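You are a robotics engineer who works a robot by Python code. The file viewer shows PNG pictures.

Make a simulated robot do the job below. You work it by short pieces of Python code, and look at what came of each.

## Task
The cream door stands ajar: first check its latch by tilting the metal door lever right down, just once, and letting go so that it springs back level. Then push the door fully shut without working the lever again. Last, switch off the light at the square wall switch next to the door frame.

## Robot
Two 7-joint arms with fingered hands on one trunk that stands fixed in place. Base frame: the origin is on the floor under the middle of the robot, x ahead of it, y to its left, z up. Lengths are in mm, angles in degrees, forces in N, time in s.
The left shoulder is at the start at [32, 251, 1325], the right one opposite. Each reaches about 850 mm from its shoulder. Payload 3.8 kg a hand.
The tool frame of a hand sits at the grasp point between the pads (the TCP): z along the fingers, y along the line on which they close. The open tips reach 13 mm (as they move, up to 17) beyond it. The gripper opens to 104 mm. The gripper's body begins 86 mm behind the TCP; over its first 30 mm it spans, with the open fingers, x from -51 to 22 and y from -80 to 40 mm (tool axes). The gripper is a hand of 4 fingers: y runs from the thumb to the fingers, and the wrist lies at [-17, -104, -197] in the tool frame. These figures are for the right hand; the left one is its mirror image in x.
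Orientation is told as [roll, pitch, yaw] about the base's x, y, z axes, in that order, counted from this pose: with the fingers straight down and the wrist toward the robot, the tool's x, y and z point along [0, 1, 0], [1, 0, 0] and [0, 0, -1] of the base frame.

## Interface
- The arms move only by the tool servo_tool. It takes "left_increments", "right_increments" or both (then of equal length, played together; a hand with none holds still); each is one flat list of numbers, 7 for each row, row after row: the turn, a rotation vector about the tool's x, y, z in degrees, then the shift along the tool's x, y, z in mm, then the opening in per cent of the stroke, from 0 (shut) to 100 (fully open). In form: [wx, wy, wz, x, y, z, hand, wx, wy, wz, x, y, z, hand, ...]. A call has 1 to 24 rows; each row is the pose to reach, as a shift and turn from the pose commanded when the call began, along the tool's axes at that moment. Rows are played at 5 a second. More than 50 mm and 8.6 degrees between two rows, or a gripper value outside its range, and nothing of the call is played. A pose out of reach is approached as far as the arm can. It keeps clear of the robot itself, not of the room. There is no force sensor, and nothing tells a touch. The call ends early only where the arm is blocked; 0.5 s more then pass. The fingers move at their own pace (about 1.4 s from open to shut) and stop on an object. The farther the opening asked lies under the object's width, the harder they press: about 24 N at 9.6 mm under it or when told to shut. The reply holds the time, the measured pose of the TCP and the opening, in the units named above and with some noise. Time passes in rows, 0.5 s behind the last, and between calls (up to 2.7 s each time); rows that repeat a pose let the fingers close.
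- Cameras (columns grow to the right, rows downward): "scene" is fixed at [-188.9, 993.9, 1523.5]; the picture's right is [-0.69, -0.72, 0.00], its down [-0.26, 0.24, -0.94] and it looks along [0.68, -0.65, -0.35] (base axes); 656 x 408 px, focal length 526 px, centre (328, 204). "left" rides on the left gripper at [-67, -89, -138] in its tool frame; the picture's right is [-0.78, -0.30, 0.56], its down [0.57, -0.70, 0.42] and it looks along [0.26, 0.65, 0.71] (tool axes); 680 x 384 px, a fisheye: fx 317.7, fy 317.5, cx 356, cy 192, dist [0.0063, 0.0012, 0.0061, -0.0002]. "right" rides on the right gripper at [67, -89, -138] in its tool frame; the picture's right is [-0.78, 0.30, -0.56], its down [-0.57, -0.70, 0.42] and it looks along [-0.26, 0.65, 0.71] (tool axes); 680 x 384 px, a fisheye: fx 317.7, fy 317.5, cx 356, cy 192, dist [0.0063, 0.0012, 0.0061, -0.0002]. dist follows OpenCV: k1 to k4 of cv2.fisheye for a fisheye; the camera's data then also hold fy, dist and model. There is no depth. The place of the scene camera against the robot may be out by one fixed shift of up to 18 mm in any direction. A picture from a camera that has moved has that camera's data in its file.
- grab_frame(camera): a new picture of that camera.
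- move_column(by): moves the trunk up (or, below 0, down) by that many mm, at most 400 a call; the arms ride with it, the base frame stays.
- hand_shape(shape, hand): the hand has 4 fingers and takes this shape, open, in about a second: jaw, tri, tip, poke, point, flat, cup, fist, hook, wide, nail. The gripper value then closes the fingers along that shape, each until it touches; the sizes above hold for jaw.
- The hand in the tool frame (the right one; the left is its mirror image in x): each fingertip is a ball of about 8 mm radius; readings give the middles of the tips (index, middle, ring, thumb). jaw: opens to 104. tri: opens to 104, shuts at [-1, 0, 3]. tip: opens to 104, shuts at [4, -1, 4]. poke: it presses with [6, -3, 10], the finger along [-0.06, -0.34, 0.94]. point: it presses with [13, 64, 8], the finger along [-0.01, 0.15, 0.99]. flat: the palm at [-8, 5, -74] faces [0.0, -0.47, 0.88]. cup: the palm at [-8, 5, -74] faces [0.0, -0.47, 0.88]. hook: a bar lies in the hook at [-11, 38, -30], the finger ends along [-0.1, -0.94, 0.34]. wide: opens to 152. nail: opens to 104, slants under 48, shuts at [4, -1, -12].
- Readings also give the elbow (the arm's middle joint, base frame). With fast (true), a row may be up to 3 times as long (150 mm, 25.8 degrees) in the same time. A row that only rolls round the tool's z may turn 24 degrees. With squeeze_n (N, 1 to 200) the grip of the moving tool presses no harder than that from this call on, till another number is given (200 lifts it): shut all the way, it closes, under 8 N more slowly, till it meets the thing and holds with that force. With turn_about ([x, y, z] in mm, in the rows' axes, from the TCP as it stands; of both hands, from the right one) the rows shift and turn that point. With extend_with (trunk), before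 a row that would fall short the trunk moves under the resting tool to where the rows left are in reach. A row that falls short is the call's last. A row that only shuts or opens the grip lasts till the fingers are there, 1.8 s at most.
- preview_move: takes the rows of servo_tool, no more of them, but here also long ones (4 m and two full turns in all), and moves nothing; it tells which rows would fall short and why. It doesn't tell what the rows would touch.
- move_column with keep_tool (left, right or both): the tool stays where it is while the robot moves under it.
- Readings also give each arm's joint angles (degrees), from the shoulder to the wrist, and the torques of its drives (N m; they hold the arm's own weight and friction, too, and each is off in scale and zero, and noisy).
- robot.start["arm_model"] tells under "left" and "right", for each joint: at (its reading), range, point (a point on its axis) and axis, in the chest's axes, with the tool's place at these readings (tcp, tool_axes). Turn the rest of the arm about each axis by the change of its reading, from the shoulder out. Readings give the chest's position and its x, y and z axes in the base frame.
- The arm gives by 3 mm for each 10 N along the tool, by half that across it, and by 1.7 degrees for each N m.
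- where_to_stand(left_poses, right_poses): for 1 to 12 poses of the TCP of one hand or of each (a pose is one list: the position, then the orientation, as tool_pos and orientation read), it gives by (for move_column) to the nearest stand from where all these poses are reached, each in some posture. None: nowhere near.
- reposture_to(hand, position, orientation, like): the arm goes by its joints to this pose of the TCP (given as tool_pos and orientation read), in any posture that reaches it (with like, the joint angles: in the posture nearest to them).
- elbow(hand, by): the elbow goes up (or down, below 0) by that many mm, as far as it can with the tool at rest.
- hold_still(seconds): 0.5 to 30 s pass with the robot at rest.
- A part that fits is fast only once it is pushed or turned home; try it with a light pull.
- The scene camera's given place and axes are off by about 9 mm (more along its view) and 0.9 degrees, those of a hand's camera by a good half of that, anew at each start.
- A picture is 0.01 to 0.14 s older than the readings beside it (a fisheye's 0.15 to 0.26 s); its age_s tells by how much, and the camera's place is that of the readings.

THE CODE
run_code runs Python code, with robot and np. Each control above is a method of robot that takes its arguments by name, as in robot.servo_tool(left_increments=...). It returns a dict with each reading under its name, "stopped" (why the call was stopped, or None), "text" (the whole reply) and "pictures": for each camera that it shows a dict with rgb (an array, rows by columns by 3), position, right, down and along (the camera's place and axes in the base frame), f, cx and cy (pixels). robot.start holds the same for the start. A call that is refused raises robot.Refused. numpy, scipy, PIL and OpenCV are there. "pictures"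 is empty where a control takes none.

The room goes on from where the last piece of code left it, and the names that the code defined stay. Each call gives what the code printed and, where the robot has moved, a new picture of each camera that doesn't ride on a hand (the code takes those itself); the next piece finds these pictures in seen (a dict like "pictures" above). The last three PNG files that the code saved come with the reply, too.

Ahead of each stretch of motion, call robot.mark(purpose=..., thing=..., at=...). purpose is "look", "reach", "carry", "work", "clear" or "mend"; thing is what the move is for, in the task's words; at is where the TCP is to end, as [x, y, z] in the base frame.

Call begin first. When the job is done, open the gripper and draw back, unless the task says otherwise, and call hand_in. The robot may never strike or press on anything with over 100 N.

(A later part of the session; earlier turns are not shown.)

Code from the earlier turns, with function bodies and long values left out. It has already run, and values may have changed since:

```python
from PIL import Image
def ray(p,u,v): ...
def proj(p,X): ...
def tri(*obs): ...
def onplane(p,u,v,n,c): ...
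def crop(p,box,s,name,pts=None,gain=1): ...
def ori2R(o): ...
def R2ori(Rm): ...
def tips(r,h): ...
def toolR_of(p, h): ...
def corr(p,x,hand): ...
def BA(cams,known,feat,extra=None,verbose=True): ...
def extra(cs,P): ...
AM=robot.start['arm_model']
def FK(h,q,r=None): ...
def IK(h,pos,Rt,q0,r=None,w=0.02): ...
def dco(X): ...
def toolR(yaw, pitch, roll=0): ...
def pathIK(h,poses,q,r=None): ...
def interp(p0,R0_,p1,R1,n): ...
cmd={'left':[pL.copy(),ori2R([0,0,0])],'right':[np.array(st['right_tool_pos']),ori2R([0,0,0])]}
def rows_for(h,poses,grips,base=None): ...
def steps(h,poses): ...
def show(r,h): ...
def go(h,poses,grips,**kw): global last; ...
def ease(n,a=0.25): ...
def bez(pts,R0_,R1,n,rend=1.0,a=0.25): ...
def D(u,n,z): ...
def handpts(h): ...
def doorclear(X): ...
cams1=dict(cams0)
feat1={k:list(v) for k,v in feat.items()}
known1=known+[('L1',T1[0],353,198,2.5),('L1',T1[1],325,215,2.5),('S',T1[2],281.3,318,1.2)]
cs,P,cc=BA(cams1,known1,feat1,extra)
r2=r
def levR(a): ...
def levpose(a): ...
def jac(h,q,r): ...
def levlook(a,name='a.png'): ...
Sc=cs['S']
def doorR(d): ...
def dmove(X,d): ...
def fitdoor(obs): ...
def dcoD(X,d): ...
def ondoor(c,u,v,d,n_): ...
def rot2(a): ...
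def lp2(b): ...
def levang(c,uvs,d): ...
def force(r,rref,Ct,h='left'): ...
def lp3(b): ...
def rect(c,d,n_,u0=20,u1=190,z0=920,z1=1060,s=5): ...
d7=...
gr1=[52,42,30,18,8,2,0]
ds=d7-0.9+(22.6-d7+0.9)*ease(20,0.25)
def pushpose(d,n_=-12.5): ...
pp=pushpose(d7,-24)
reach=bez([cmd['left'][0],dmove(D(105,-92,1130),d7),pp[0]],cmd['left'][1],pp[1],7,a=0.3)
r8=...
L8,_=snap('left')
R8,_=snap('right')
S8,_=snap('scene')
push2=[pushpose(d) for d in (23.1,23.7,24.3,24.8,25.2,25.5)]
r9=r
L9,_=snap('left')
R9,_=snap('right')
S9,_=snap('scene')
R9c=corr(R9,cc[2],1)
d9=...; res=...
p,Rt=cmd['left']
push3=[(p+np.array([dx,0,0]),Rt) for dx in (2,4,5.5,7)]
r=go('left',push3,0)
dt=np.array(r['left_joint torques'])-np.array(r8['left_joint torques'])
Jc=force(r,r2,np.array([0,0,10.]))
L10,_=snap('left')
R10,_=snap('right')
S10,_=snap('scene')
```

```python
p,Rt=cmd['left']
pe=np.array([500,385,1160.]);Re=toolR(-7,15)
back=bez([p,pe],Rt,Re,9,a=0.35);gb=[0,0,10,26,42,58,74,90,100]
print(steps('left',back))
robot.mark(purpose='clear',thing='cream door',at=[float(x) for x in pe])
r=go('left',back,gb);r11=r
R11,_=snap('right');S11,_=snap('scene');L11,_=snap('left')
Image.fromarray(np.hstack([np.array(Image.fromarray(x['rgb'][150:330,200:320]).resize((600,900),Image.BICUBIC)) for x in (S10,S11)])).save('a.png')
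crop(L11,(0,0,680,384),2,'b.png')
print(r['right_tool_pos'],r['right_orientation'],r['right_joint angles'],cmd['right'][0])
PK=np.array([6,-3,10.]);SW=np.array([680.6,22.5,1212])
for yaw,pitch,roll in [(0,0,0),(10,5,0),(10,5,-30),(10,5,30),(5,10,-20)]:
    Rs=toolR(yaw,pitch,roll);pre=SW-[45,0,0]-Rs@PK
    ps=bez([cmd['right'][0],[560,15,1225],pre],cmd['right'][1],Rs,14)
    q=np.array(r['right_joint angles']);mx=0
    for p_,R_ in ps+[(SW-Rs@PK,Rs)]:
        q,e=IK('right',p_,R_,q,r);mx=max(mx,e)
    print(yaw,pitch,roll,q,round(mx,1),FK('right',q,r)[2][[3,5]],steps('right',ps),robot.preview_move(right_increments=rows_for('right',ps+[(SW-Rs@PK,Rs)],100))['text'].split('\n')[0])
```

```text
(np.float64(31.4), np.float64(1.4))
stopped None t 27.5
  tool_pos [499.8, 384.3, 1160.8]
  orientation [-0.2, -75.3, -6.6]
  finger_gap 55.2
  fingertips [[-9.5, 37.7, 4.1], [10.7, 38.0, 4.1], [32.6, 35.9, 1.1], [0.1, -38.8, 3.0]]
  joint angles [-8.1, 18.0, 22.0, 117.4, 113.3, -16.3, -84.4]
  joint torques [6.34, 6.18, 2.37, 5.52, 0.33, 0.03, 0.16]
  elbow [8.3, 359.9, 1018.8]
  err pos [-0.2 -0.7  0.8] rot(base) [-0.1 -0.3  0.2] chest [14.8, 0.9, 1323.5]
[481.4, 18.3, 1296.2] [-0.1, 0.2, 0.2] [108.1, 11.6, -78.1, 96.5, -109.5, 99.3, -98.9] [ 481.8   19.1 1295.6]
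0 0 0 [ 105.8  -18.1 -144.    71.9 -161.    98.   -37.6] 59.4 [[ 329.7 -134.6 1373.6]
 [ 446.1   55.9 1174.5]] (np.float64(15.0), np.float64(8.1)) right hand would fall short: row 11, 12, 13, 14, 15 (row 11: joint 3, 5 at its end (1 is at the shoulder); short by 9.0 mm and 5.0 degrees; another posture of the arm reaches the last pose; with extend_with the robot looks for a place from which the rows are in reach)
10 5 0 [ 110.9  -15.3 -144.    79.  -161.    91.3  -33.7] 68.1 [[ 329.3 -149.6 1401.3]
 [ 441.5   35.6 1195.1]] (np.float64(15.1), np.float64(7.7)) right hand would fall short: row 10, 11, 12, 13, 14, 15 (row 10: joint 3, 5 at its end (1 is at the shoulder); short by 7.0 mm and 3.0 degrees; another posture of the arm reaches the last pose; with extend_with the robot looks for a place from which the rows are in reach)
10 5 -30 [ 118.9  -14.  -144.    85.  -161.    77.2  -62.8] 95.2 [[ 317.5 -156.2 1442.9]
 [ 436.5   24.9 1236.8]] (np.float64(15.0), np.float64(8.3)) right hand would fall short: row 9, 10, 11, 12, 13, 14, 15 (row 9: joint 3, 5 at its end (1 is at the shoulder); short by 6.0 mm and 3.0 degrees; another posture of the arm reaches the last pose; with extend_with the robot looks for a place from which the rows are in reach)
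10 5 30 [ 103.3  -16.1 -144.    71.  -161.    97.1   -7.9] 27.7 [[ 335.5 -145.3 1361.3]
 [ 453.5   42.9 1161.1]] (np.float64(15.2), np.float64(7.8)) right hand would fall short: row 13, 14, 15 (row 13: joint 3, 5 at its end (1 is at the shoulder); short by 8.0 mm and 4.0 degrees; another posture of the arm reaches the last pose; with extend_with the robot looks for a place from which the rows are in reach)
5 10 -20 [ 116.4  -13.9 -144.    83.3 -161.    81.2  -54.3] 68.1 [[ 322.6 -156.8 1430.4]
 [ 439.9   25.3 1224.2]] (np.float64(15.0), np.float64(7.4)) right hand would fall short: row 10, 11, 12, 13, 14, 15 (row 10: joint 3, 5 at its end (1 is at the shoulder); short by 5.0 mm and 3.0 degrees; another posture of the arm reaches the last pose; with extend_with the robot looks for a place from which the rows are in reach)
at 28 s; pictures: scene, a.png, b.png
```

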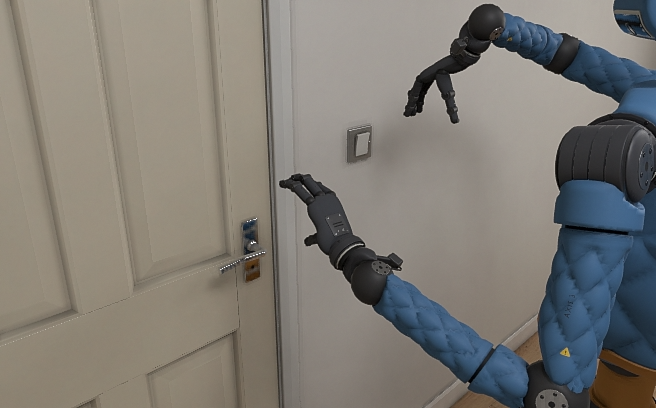

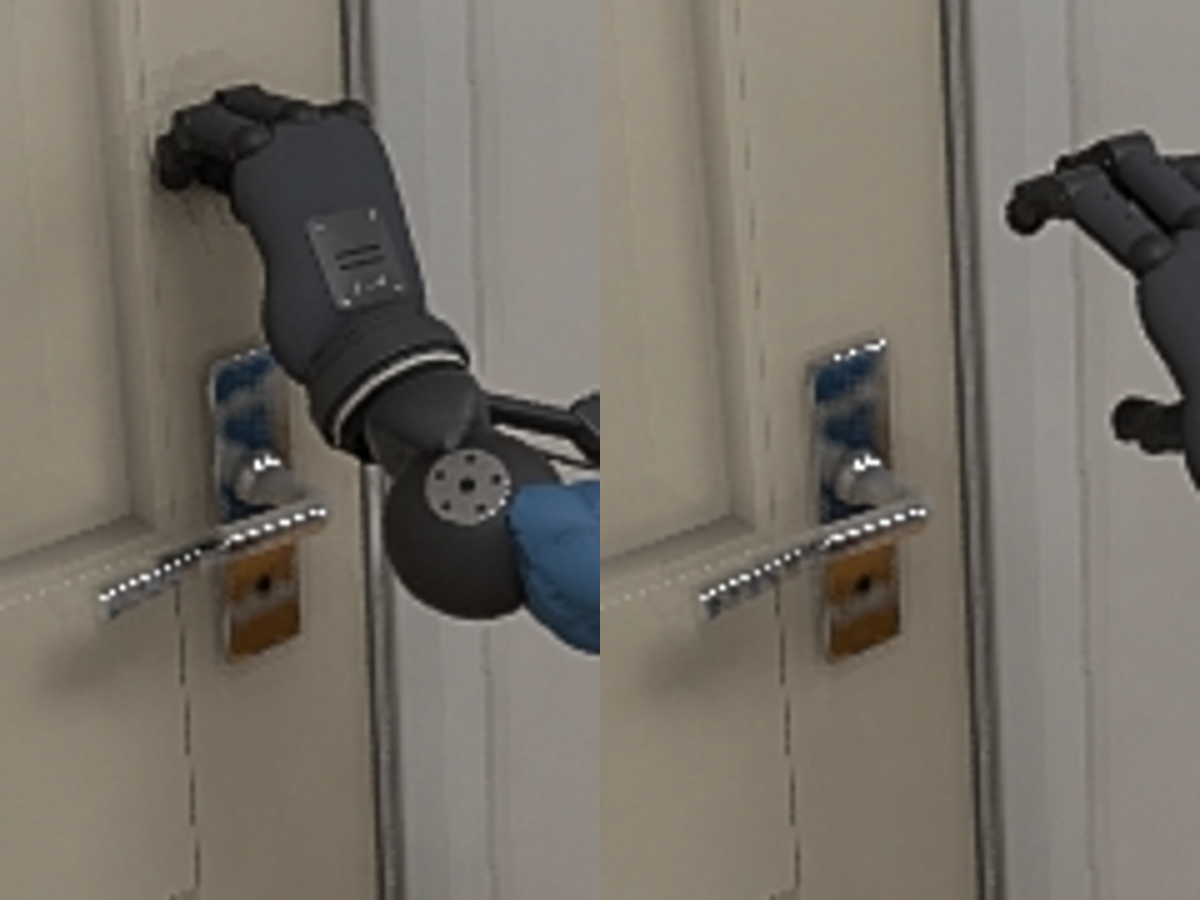

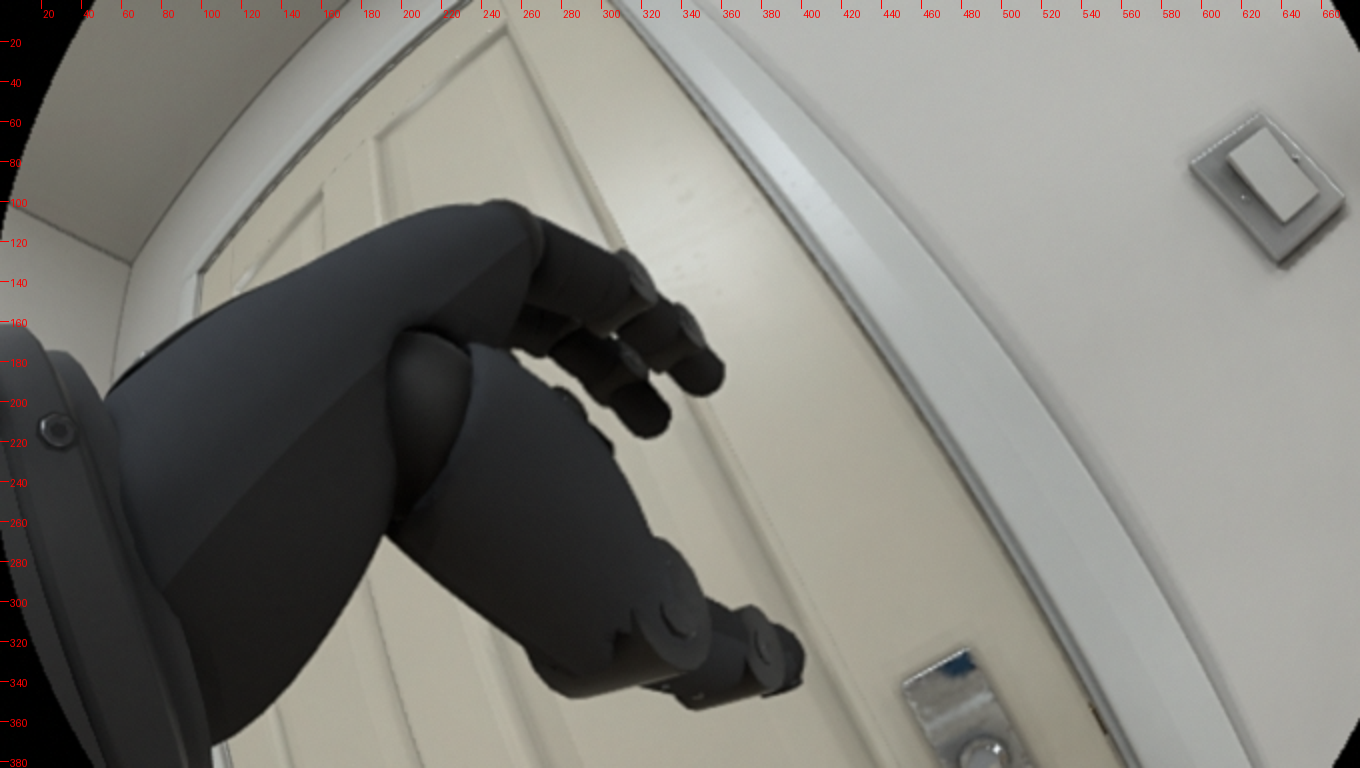

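```python
lo,hi=np.array(AM['right']['range']).T
shapes={'poke':(np.array([6,-3,10.]),np.array([-0.06,-0.34,0.94])),'point':(np.array([13,64,8.]),np.array([-0.01,0.15,0.99]))}
for sh,yaw,pitch,roll in [('point',0,30,0),('point',10,30,0),('point',10,35,0),('point',15,30,20),('point',10,25,30),('point',20,30,0),('point',20,25,20),('point',10,40,0),('poke',10,15,30),('poke',0,15,45),('poke',15,20,45),('poke',0,10,70)]:
    pk,fd=shapes[sh];Rs=toolR(yaw,pitch,roll);pre=SW-[45,0,0]-Rs@pk
    ps=bez([cmd['right'][0],pre],cmd['right'][1],Rs,12)
    q=np.array(r11['right_joint angles']);mx=0
    for p_,R_ in ps+[(SW+[8,0,0]-Rs@pk,Rs)]:
        q,e=IK('right',p_,R_,q,r11);mx=max(mx,e)
    print(sh,yaw,pitch,roll,'finger off normal',round(np.degrees(np.arccos((Rs@fd)[0]))),q,round(mx,1),FK('right',q,r11)[2][3],robot.preview_move(right_increments=rows_for('right',ps+[(SW+[8,0,0]-Rs@pk,Rs)],100))['text'].split('\n')[0][:70])
crop(L11,(585,45,680,145),9,'a.png',pts=[P[k] for k in ('sTL','sTR','sBL','sBR','rTL','rTR','rBL','rBR')] and None)
```

```text
point 0 30 0 finger off normal 21 [ 110.3  -10.8 -144.    86.6 -161.    83.5  -36.9] 10.9 [ 336.7 -173.9 1400.7] every row is in reach
point 10 30 0 finger off normal 23 [ 114.    -8.4 -144.    89.6 -161.    76.4  -36.7] 35.5 [ 333.8 -186.8 1421.1] right hand would fall short: row 10, 11, 12, 13 (row 10: joint 3, 5 at
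point 10 35 0 finger off normal 28 [ 116.5   -6.6 -144.    92.2 -161.    71.8  -37.1] 26.3 [ 331.  -196.9 1435. ] right hand would fall short: row 11, 12, 13 (row 11: joint 3, 5 at its
point 15 30 20 finger off normal 24 [ 111.1  -10.2 -144.    87.6 -161.    80.2  -19.5] 15.4 [ 336.3 -177.1 1405.1] right hand would fall short: row 13 (row 13: joint 3, 5 at its end (1 
point 10 25 30 finger off normal 18 [ 103.3  -13.7 -141.8   78.1 -161.    88.8  -14.1] 0.0 [ 339.1 -156.9 1362.8] every row is in reach
point 20 30 0 finger off normal 28 [ 117.1   -6.1 -144.    91.  -161.    67.9  -38.1] 60.2 [ 330.3 -199.6 1438.1] right hand would fall short: row 8, 9, 10, 11, 12, 13 (row 8: joint 5 
point 20 25 20 finger off normal 23 [ 110.4  -10.7 -144.    86.2 -161.    80.8  -18.3] 36.5 [ 336.7 -174.1 1400.9] right hand would fall short: row 10, 11, 12, 13 (row 10: joint 3, 5 at
point 10 40 0 finger off normal 32 [ 118.9   -4.7 -144.    94.3 -161.    66.8  -37.5] 17.1 [ 327.5 -207.5 1448.1] right hand would fall short: row 12, 13 (row 12: joint 3, 5 at its end
poke 10 15 30 finger off normal 38 [ 106.9  -13.4 -144.    74.9 -161.    89.5  -10.6] 10.2 [ 337.  -159.7 1381.5] every row is in reach
poke 0 15 45 finger off normal 33 [  96.8  -15.  -130.7   61.3 -161.    97.9  -13.6] 0.0 [ 338.1 -146.4 1331. ] every row is in reach
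poke 15 20 45 finger off normal 45 [ 107.1   -8.2 -137.4   78.2 -161.    85.3   -4.8] 0.0 [ 342.7 -185.6 1386.3] every row is in reach
poke 0 10 70 finger off normal 26 [  90.3  -17.9 -120.    50.1 -161.    99.7    1. ] 0.0 [ 330.4 -128.  1301.1] every row is in reach
at 28 s; pictures: scene, a.png
```

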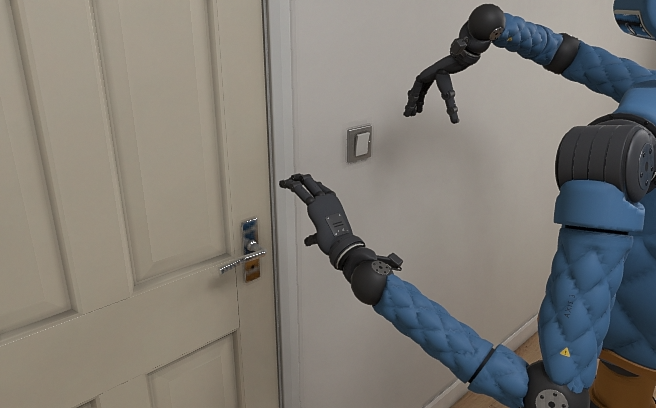

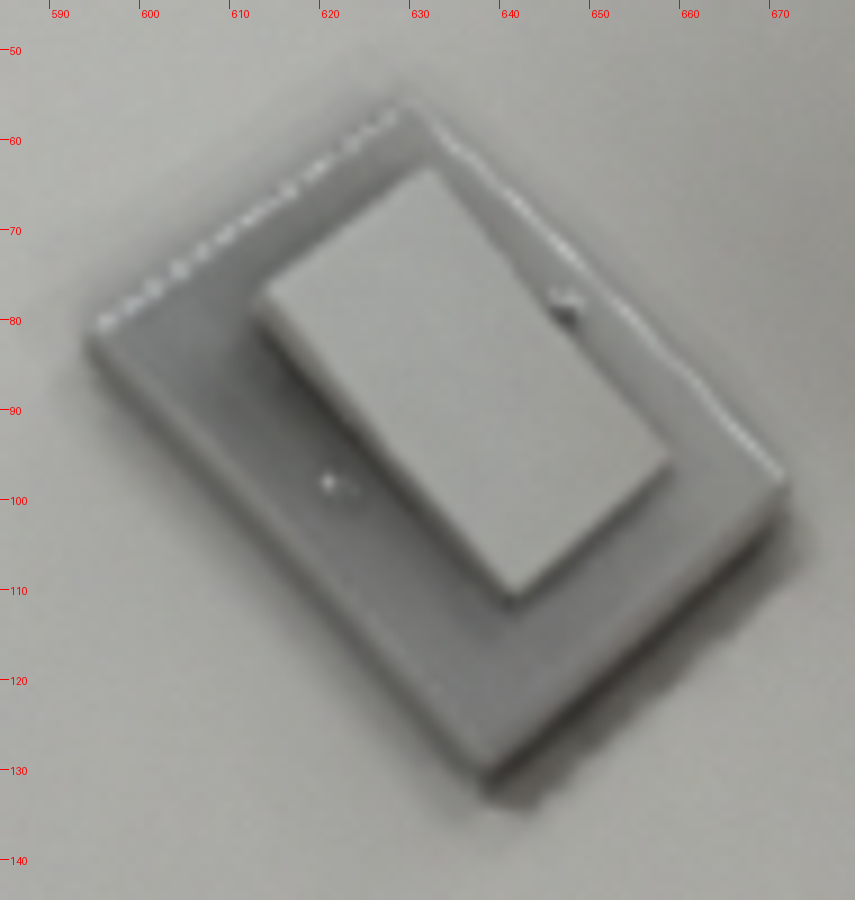

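```python
cams2=dict(cams1);cams2['L11']=('left',L11)
feat2={k:list(v) for k,v in feat1.items()}
for k,uv in {'sTL':(595,81),'sTR':(630,55.5),'sBR':(672,98),'sBL':(638.5,129.5),'rTL':(614,77),'rTR':(632.3,63),'rBL':(641.7,110.8),'rBR':(659.2,95.3)}.items(): feat2[k].append(('L11',*uv))
cs2,P2,cc2=BA(cams2,known1,feat2,extra,verbose=False)
for k in ('sTL','sBR','rTL','rTR','rBL','rBR'): print(k,P2[k])
top=(P2['rTL']+P2['rTR'])/2;bot=(P2['rBL']+P2['rBR'])/2;SW=top+(bot-top)*0.2;print('SW',SW)
pk,fd=shapes['point'];Rs=toolR(-4,29,18)
pre=SW-[28,0,0]-Rs@pk
ps=bez([cmd['right'][0],[530,35,1205],pre],cmd['right'][1],Rs,11,a=0.25)
q=np.array(r11['right_joint angles'])
for p_,R_ in ps+[(SW+[8,0,0]-Rs@pk,Rs)]:
    q,e=IK('right',p_,R_,q,r11);print(p_,p_+R_@pk,q,round(e,1))
print(steps('right',ps))
pv=robot.preview_move(right_increments=rows_for('right',ps+[(SW+[8,0,0]-Rs@pk,Rs)],100))['text'];print(pv)
if pv.startswith('every row') and steps('right',ps)[1]<8.5:
    robot.mark(purpose='reach',thing='square wall switch',at=[float(x) for x in pre])
    r=robot.hand_shape(shape='point',hand='right');show(r,'right')
    r=go('right',ps,100);r12=r
    R12,_=snap('right');L12,_=snap('left');S12,_=snap('scene')
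    pts=[P2[k] for k in ('sTL','sTR','sBL','sBR','rTL','rTR','rBL','rBR')]+[SW]+list(tips(r,'right'))
    print(tips(r,'right'))
    crop(corr(R12,cc2[2],1),(0,0,680,384),2,'a.png',pts=pts);crop(corr(L12,cc2[1],1),(540,20,680,200),5,'b.png',pts=pts);crop(cs2['S']|{'rgb':S12['rgb']},(320,100,440,200),8,'c.png',pts=pts)
```

```text
sTL [ 690.8   64.9 1234. ]
sBR [ 689.6  -17.8 1152. ]
rTL [ 681.1   44.3 1220.3]
rTR [ 680.1    1.3 1220.4]
rBL [ 684.2   46.1 1165.4]
rBR [ 684.2    1.9 1165.5]
SW [ 681.3   23.1 1209.4]
[ 484.7   20.  1290.2] [ 549.1   32.4 1284.4] [ 107.5   11.3  -79.3   97.1 -112.1   98.3  -97.3] 0.0
[ 491.8   22.1 1277.9] [ 556.7   32.8 1277.2] [ 106.6   11.5  -81.6  100.1 -117.3   97.4  -93. ] 0.0
[ 503.7   25.  1259.4] [ 568.6   33.1 1266.7] [ 105.1   11.2  -85.5  103.6 -126.    96.8  -86.4] 0.0
[ 516.7   27.5 1241.6] [ 580.5   32.9 1256.7] [ 103.4   10.4  -89.9  105.7 -135.    96.9  -80.1] 0.0
[ 530.8   29.6 1224.7] [ 592.5   32.3 1247.4] [ 101.5    8.9  -94.7  106.1 -144.1   97.8  -74. ] 0.0
[ 546.1   31.2 1208.7] [ 604.7   31.2 1238.6] [  99.5    7.   -99.5  104.8 -152.9   99.   -68.3] 0.0
[ 562.4   32.4 1193.7] [ 616.9   29.6 1230.4] [  97.4    4.6 -104.5  101.7 -161.   100.4  -62.7] 0.0
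[ 579.7   33.1 1179.8] [ 629.3   27.7 1222.8] [ 101.1   -0.8 -115.7   96.7 -161.    99.8  -50.4] 0.0
[ 597.9   33.3 1167.2] [ 641.7   25.4 1215.6] [ 101.8   -6.8 -124.8   89.9 -161.   100.2  -40.6] 0.0
[ 610.1   33.2 1159.6] [ 649.8   23.8 1211.2] [ 100.7  -10.6 -129.8   84.4 -161.   100.7  -35.6] 0.0
[ 615.5   33.1 1156.5] [ 653.3   23.1 1209.4] [ 100.   -12.2 -131.9   81.7 -161.   100.8  -33.7] 0.0
[ 651.5   33.1 1156.5] [ 689.3   23.1 1209.4] [  98.7  -13.3 -133.5   72.8 -161.    93.6  -34.7] 0.0
(np.float64(22.2), np.float64(7.3))
every row is in reach
right fingertips at the last pose, as now bent (base frame): [[681.0, 22.0, 1209.0], [677.0, 0.0, 1203.0], [668.0, -22.0, 1199.0], [624.0, 51.0, 1108.0]]
stopped None t 29.6
  tool_pos [481.1, 18.4, 1296.3]
  orientation [-0.1, 0.2, 0.2]
  finger_gap 0.0
  fingertips [[12.8, 62.5, 1.9], [-11.4, -7.0, -53.4], [-30.9, -9.7, -58.5], [20.6, 32.0, -25.6]]
  joint angles [108.1, 11.6, -78.1, 96.5, -109.5, 99.3, -98.9]
  joint torques [17.02, 2.54, 5.57, -1.86, -1.04, -0.3, -0.12]
  elbow [340.5, -288.6, 1419.5]
  err pos [-0.7 -0.7  0.7] rot(base) [-0.1  0.2  0.2] chest [14.7, 0.9, 1323.6]
stopped None t 33.3
  tool_pos [613.5, 31.9, 1157.3]
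  orientation [28.7, -56.2, -37.4]
  finger_gap 0.0
  fingertips [[12.5, 59.3, 2.9], [-11.5, -6.4, -55.8], [-29.2, -9.8, -61.8], [17.9, 30.0, -26.3]]
  joint angles [99.1, -9.8, -129.3, 84.1, -163.9, 102.5, -35.8]
  joint torques [17.14, 2.08, 3.49, -1.9, -1.29, 0.61, -0.02]
  elbow [342.8, -173.2, 1345.8]
  err pos [-2.  -1.2  0.8] rot(base) [-0.1  0.2  0.1] chest [15.1, 2.1, 1324.7]
[[ 644.9   23.4 1208.5]
 [ 559.6   26.7 1176.1]
 [ 549.1   11.6 1171.5]
 [ 607.7   40.2 1199.8]]
at 33 s; pictures: scene, a.png, b.png, c.png
```

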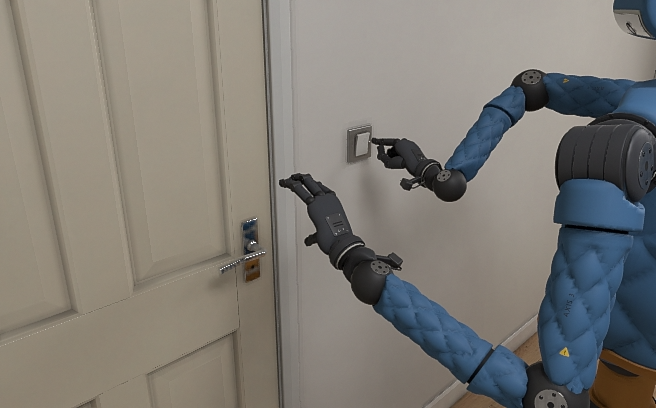

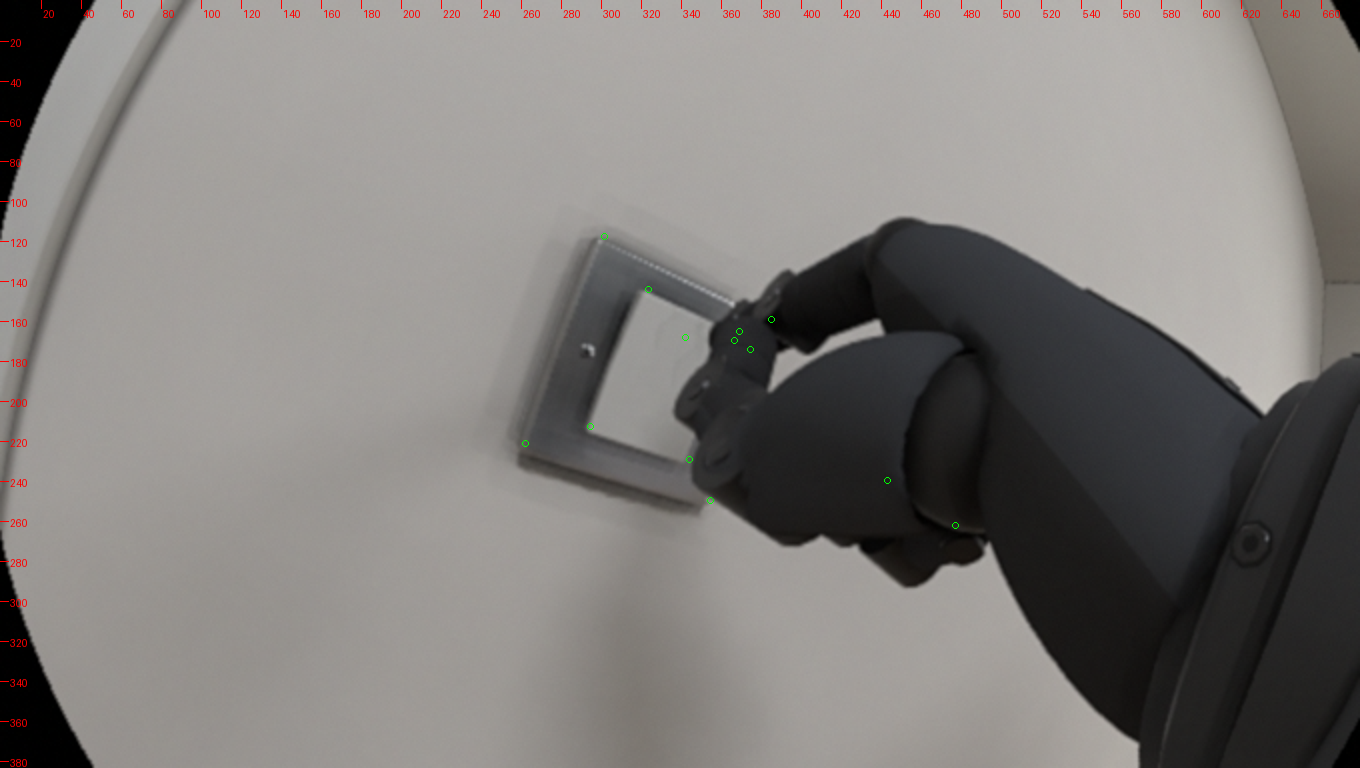

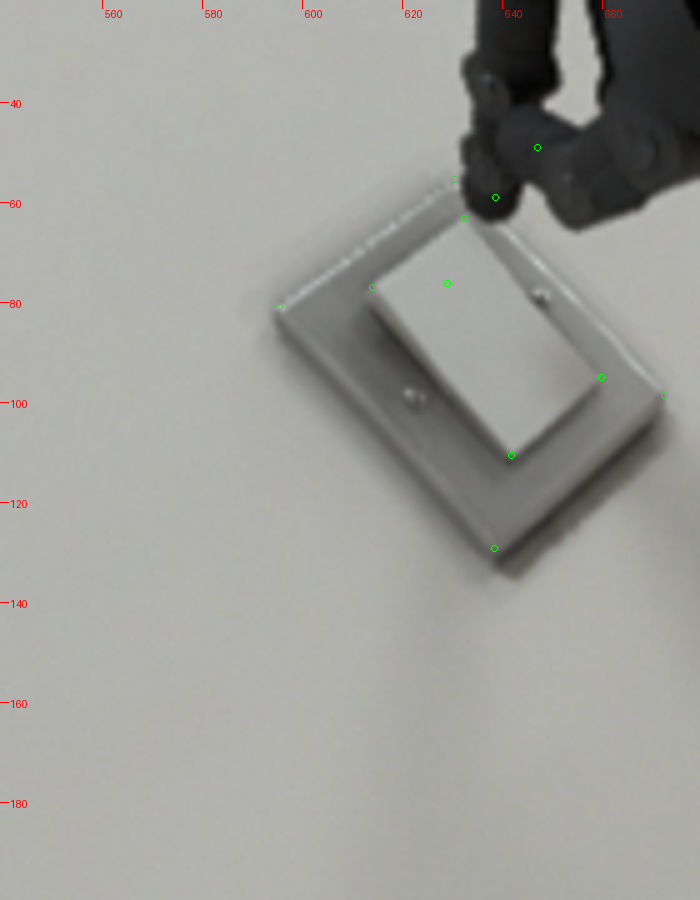

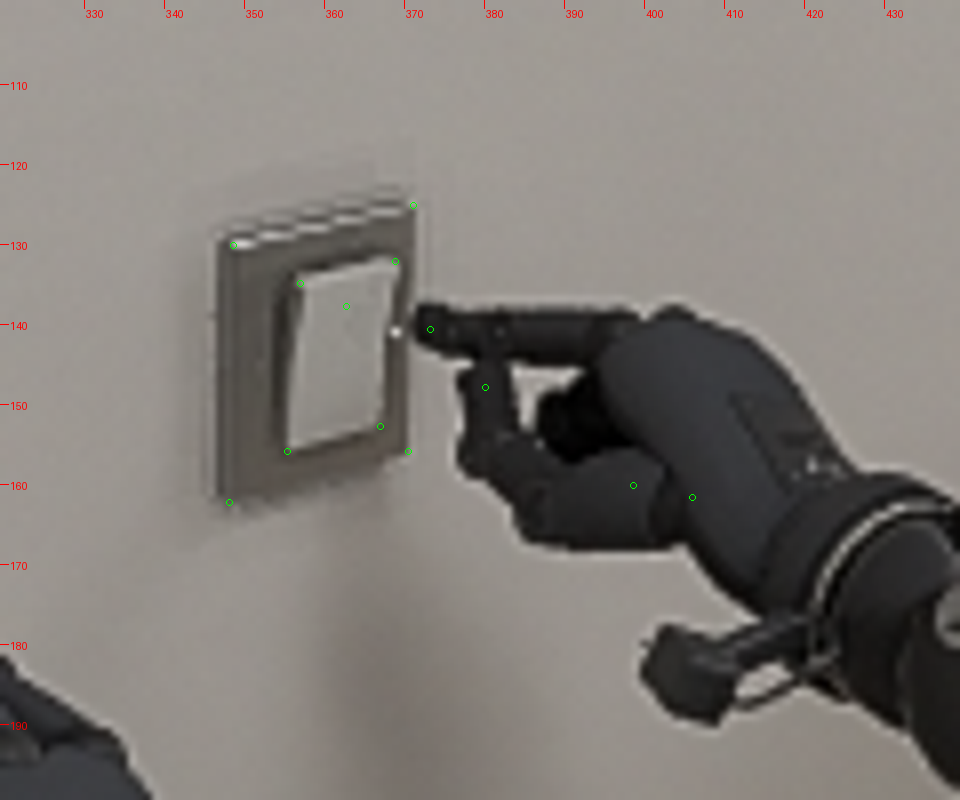

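```python
p,Rt=cmd['right']
pr=[(p+np.array([dx,0,dz]),Rt) for dx,dz in ((9,1),(19,2),(26,2),(31,2),(35,2))]
pv=robot.preview_move(right_increments=rows_for('right',pr,100))['text'];print(pv)
if pv.startswith('every row'):
    robot.mark(purpose='work',thing='square wall switch',at=[float(x) for x in pr[-1][0]])
    r=go('right',pr,100);r13=r;print(tips(r,'right'))
    R13,_=snap('right');L13,_=snap('left');S13,_=snap('scene')
    print([x['rgb'].mean().round(1) for x in (S12,S13,L12,L13,R12,R13)])
    crop(corr(R13,cc2[2],1),(0,0,680,384),2,'a.png',pts=pts[:8]);crop(corr(L13,cc2[1],1),(540,20,680,200),5,'b.png',pts=pts[:8]);crop(cs2['S']|{'rgb':S13['rgb']},(320,100,440,200),8,'c.png',pts=pts[:8])
```

```text
every row is in reach
right fingertips at the last pose, as now bent (base frame): [[680.0, 22.0, 1211.0], [594.0, 26.0, 1179.0], [584.0, 10.0, 1174.0], [643.0, 39.0, 1203.0]]
stopped None t 34.8
  tool_pos [647.9, 30.3, 1159.9]
  orientation [28.8, -56.3, -37.6]
  finger_gap 0.0
  fingertips [[12.5, 59.3, 2.9], [-11.5, -6.4, -55.8], [-29.2, -9.8, -61.8], [17.9, 30.0, -26.3]]
  joint angles [98.1, -10.6, -130.1, 75.9, -164.3, 95.7, -37.0]
  joint torques [19.04, 2.3, 3.92, -2.92, -1.32, 0.36, -0.15]
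  elbow [344.7, -171.2, 1342.3]
  err pos [-2.6 -2.8  1.4] rot(base) [-0.2  0.1 -0.1] chest [14.8, 2.0, 1324.8]
[[ 679.2   21.8 1211.2]
 [ 594.    25.2 1178.6]
 [ 583.4   10.1 1174. ]
 [ 642.1   38.6 1202.4]]
[np.float64(122.4), np.float64(71.0), np.float64(123.4), np.float64(48.5), np.float64(125.4), np.float64(54.4)]
at 35 s; pictures: scene, a.png, b.png, c.png
```

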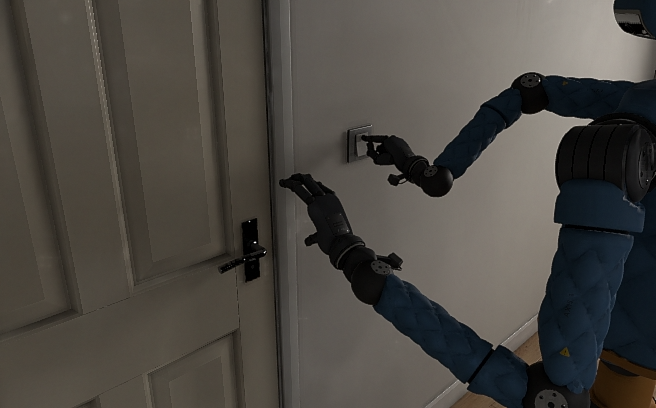

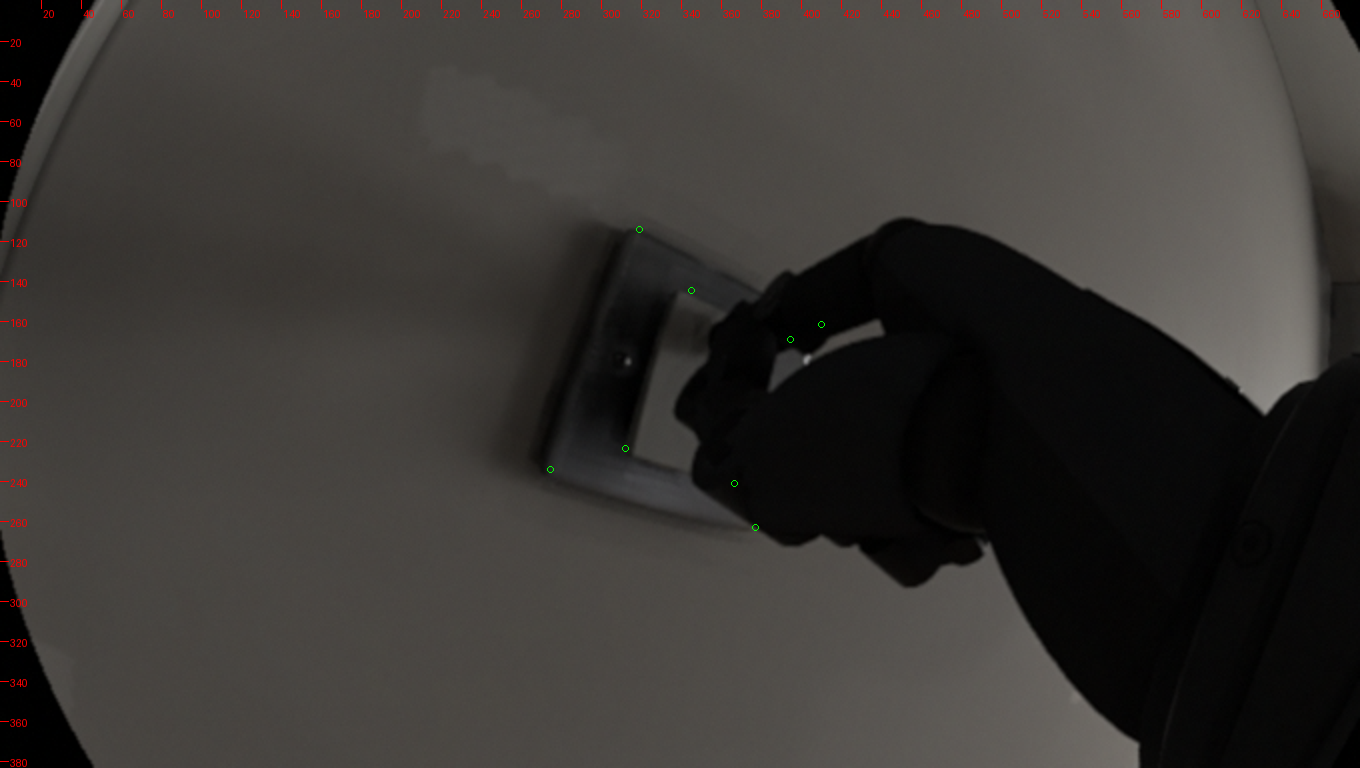

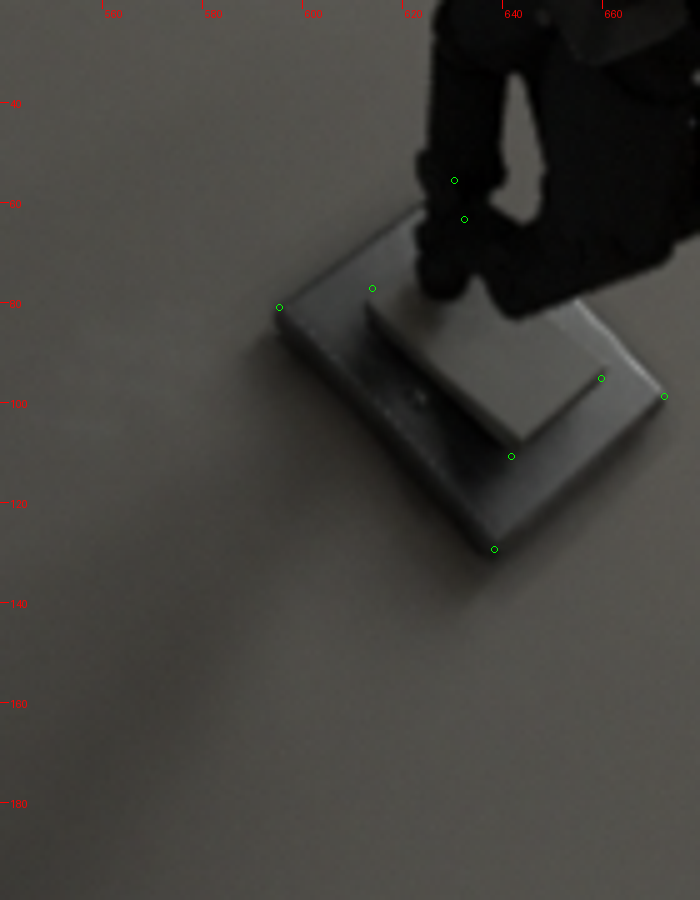

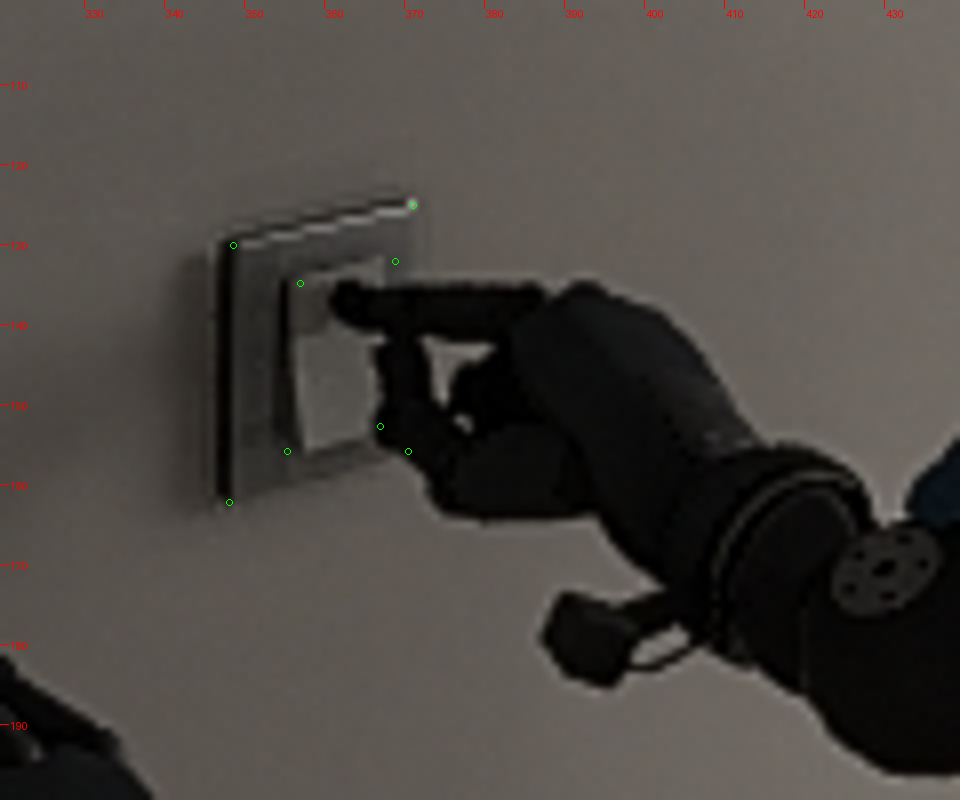

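```python
p,Rt=cmd['right']
pe=np.array([525,25,1195.]);Re=toolR(-3,46,13)
bk=bez([p,p-[60,0,0],pe],Rt,Re,7,a=0.35)
pv=robot.preview_move(right_increments=rows_for('right',bk,100))['text'];print(pv,steps('right',bk))
print([(p_+R_@np.array([12.5,59.3,2.9])).round(0) for p_,R_ in bk])
if pv.startswith('every row'):
    robot.mark(purpose='clear',thing='square wall switch',at=[float(x) for x in pe])
    r=go('right',bk,100)
    r=robot.hand_shape(shape='jaw',hand='right');show(r,'right');print(r['left_finger_gap'])
    L14,_=snap('left');S14,_=snap('scene')
    print(S14['rgb'].mean())
    crop(L14,(0,0,680,384),2,'a.png',gain=2.2)
    Image.fromarray(np.hstack([np.array(Image.fromarray(np.clip(x['rgb'][110:310,200:390]*g,0,255).astype('uint8')).resize((760,800),Image.BICUBIC)) for x,g in ((S10,1.),(S14,1.9))])).save('b.png')
```

```text
every row is in reach
right fingertips at the last pose, as now bent (base frame): [[568.0, 19.0, 1236.0], [477.0, 16.0, 1231.0], [467.0, -1.0, 1230.0], [529.0, 33.0, 1239.0]] (np.float64(26.3), np.float64(3.6))
[array([ 675.,   25., 1209.]), array([ 658.,   25., 1210.]), array([ 635.,   25., 1213.]), array([ 613.,   24., 1218.]), array([ 592.,   23., 1226.]), array([ 577.,   22., 1232.]), array([ 570.,   21., 1235.])]
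stopped None t 36.6
  tool_pos [523.2, 20.6, 1197.6]
  orientation [12.3, -42.6, -20.6]
  finger_gap 95.9
  fingertips [[12.9, 62.7, 0.1], [-11.5, -6.4, -55.8], [-29.2, -9.8, -61.8], [17.9, 30.0, -26.3]]
  joint angles [110.8, -0.9, -117.2, 110.3, -148.1, 104.9, -44.3]
  joint torques [16.23, 3.09, 4.69, -2.11, -1.21, 0.52, -0.01]
  elbow [342.9, -216.6, 1417.7]
  err pos [-1.8 -4.4  2.6] rot(base) [ 0.  -0.   0.2] chest [14.6, 1.3, 1325.6]
stopped None t 37.5
  tool_pos [523.6, 21.0, 1197.5]
  orientation [12.3, -42.6, -20.6]
  finger_gap 94.8
  fingertips [[11.7, 57.5, 3.0], [-11.5, 54.4, 3.6], [-33.8, 51.2, 2.8], [1.6, -55.3, 2.6]]
  joint angles [110.8, -1.0, -117.2, 110.2, -148.1, 104.9, -44.3]
  joint torques [16.48, 3.31, 5.31, -1.61, -1.33, 0.74, 0.01]
  elbow [342.9, -216.6, 1417.7]
  err pos [-1.4 -4.   2.5] rot(base) [ 0.  -0.   0.2] chest [14.7, 1.5, 1325.6]
104.0
69.85283282520325
at 38 s; pictures: scene, a.png, b.png
```

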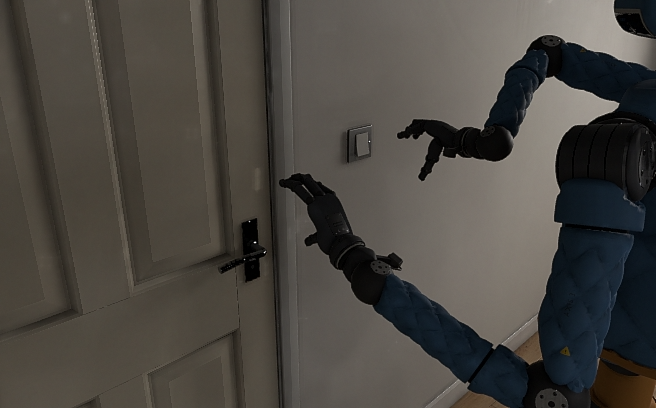

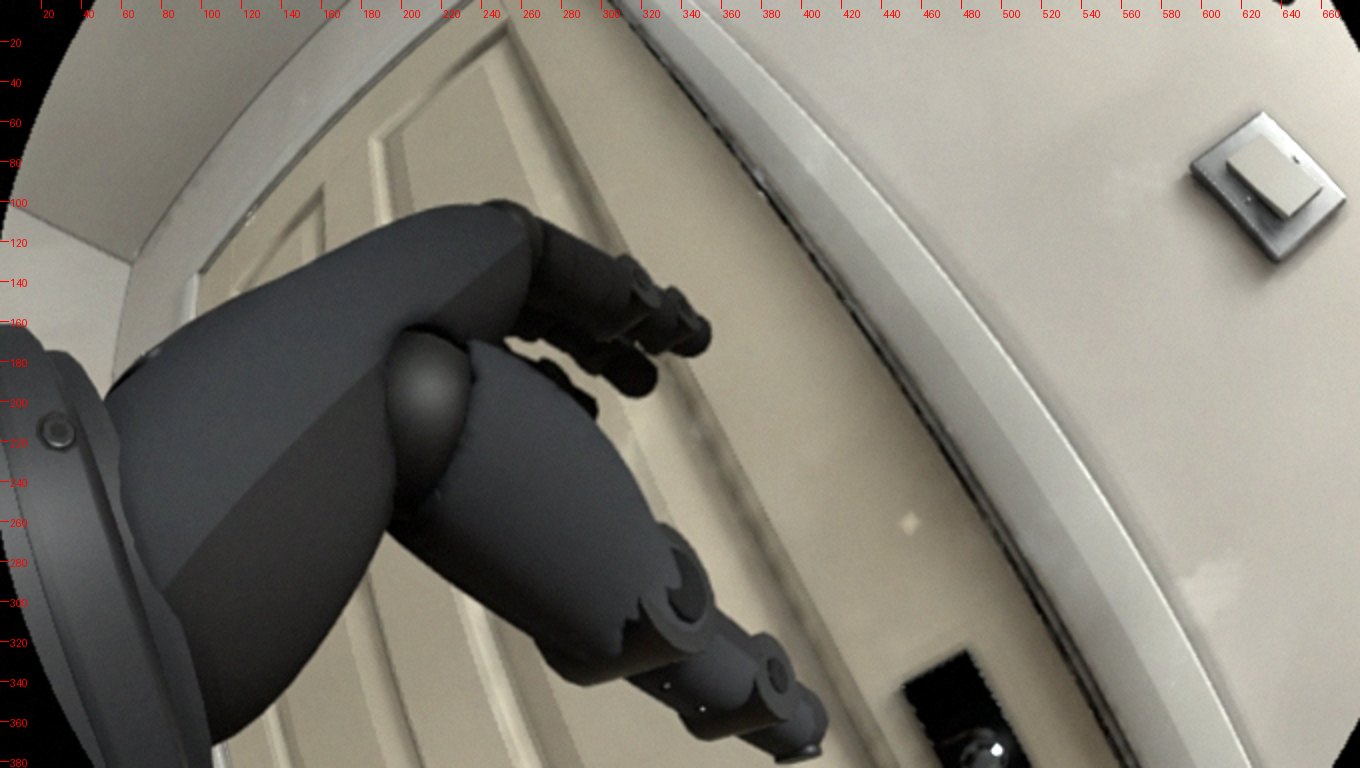

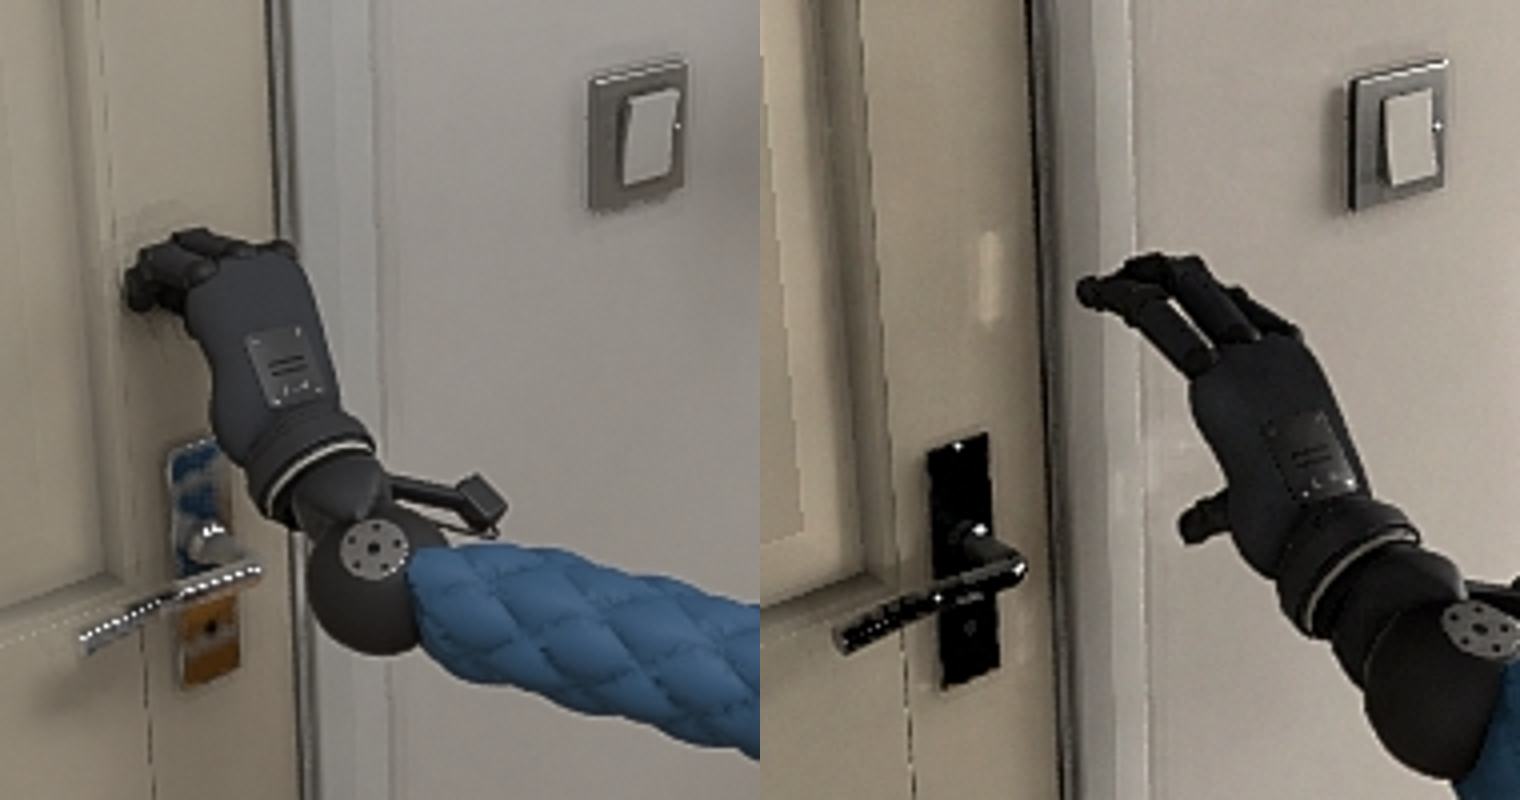

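Request:
hand_in()

```text
Handed in.
```

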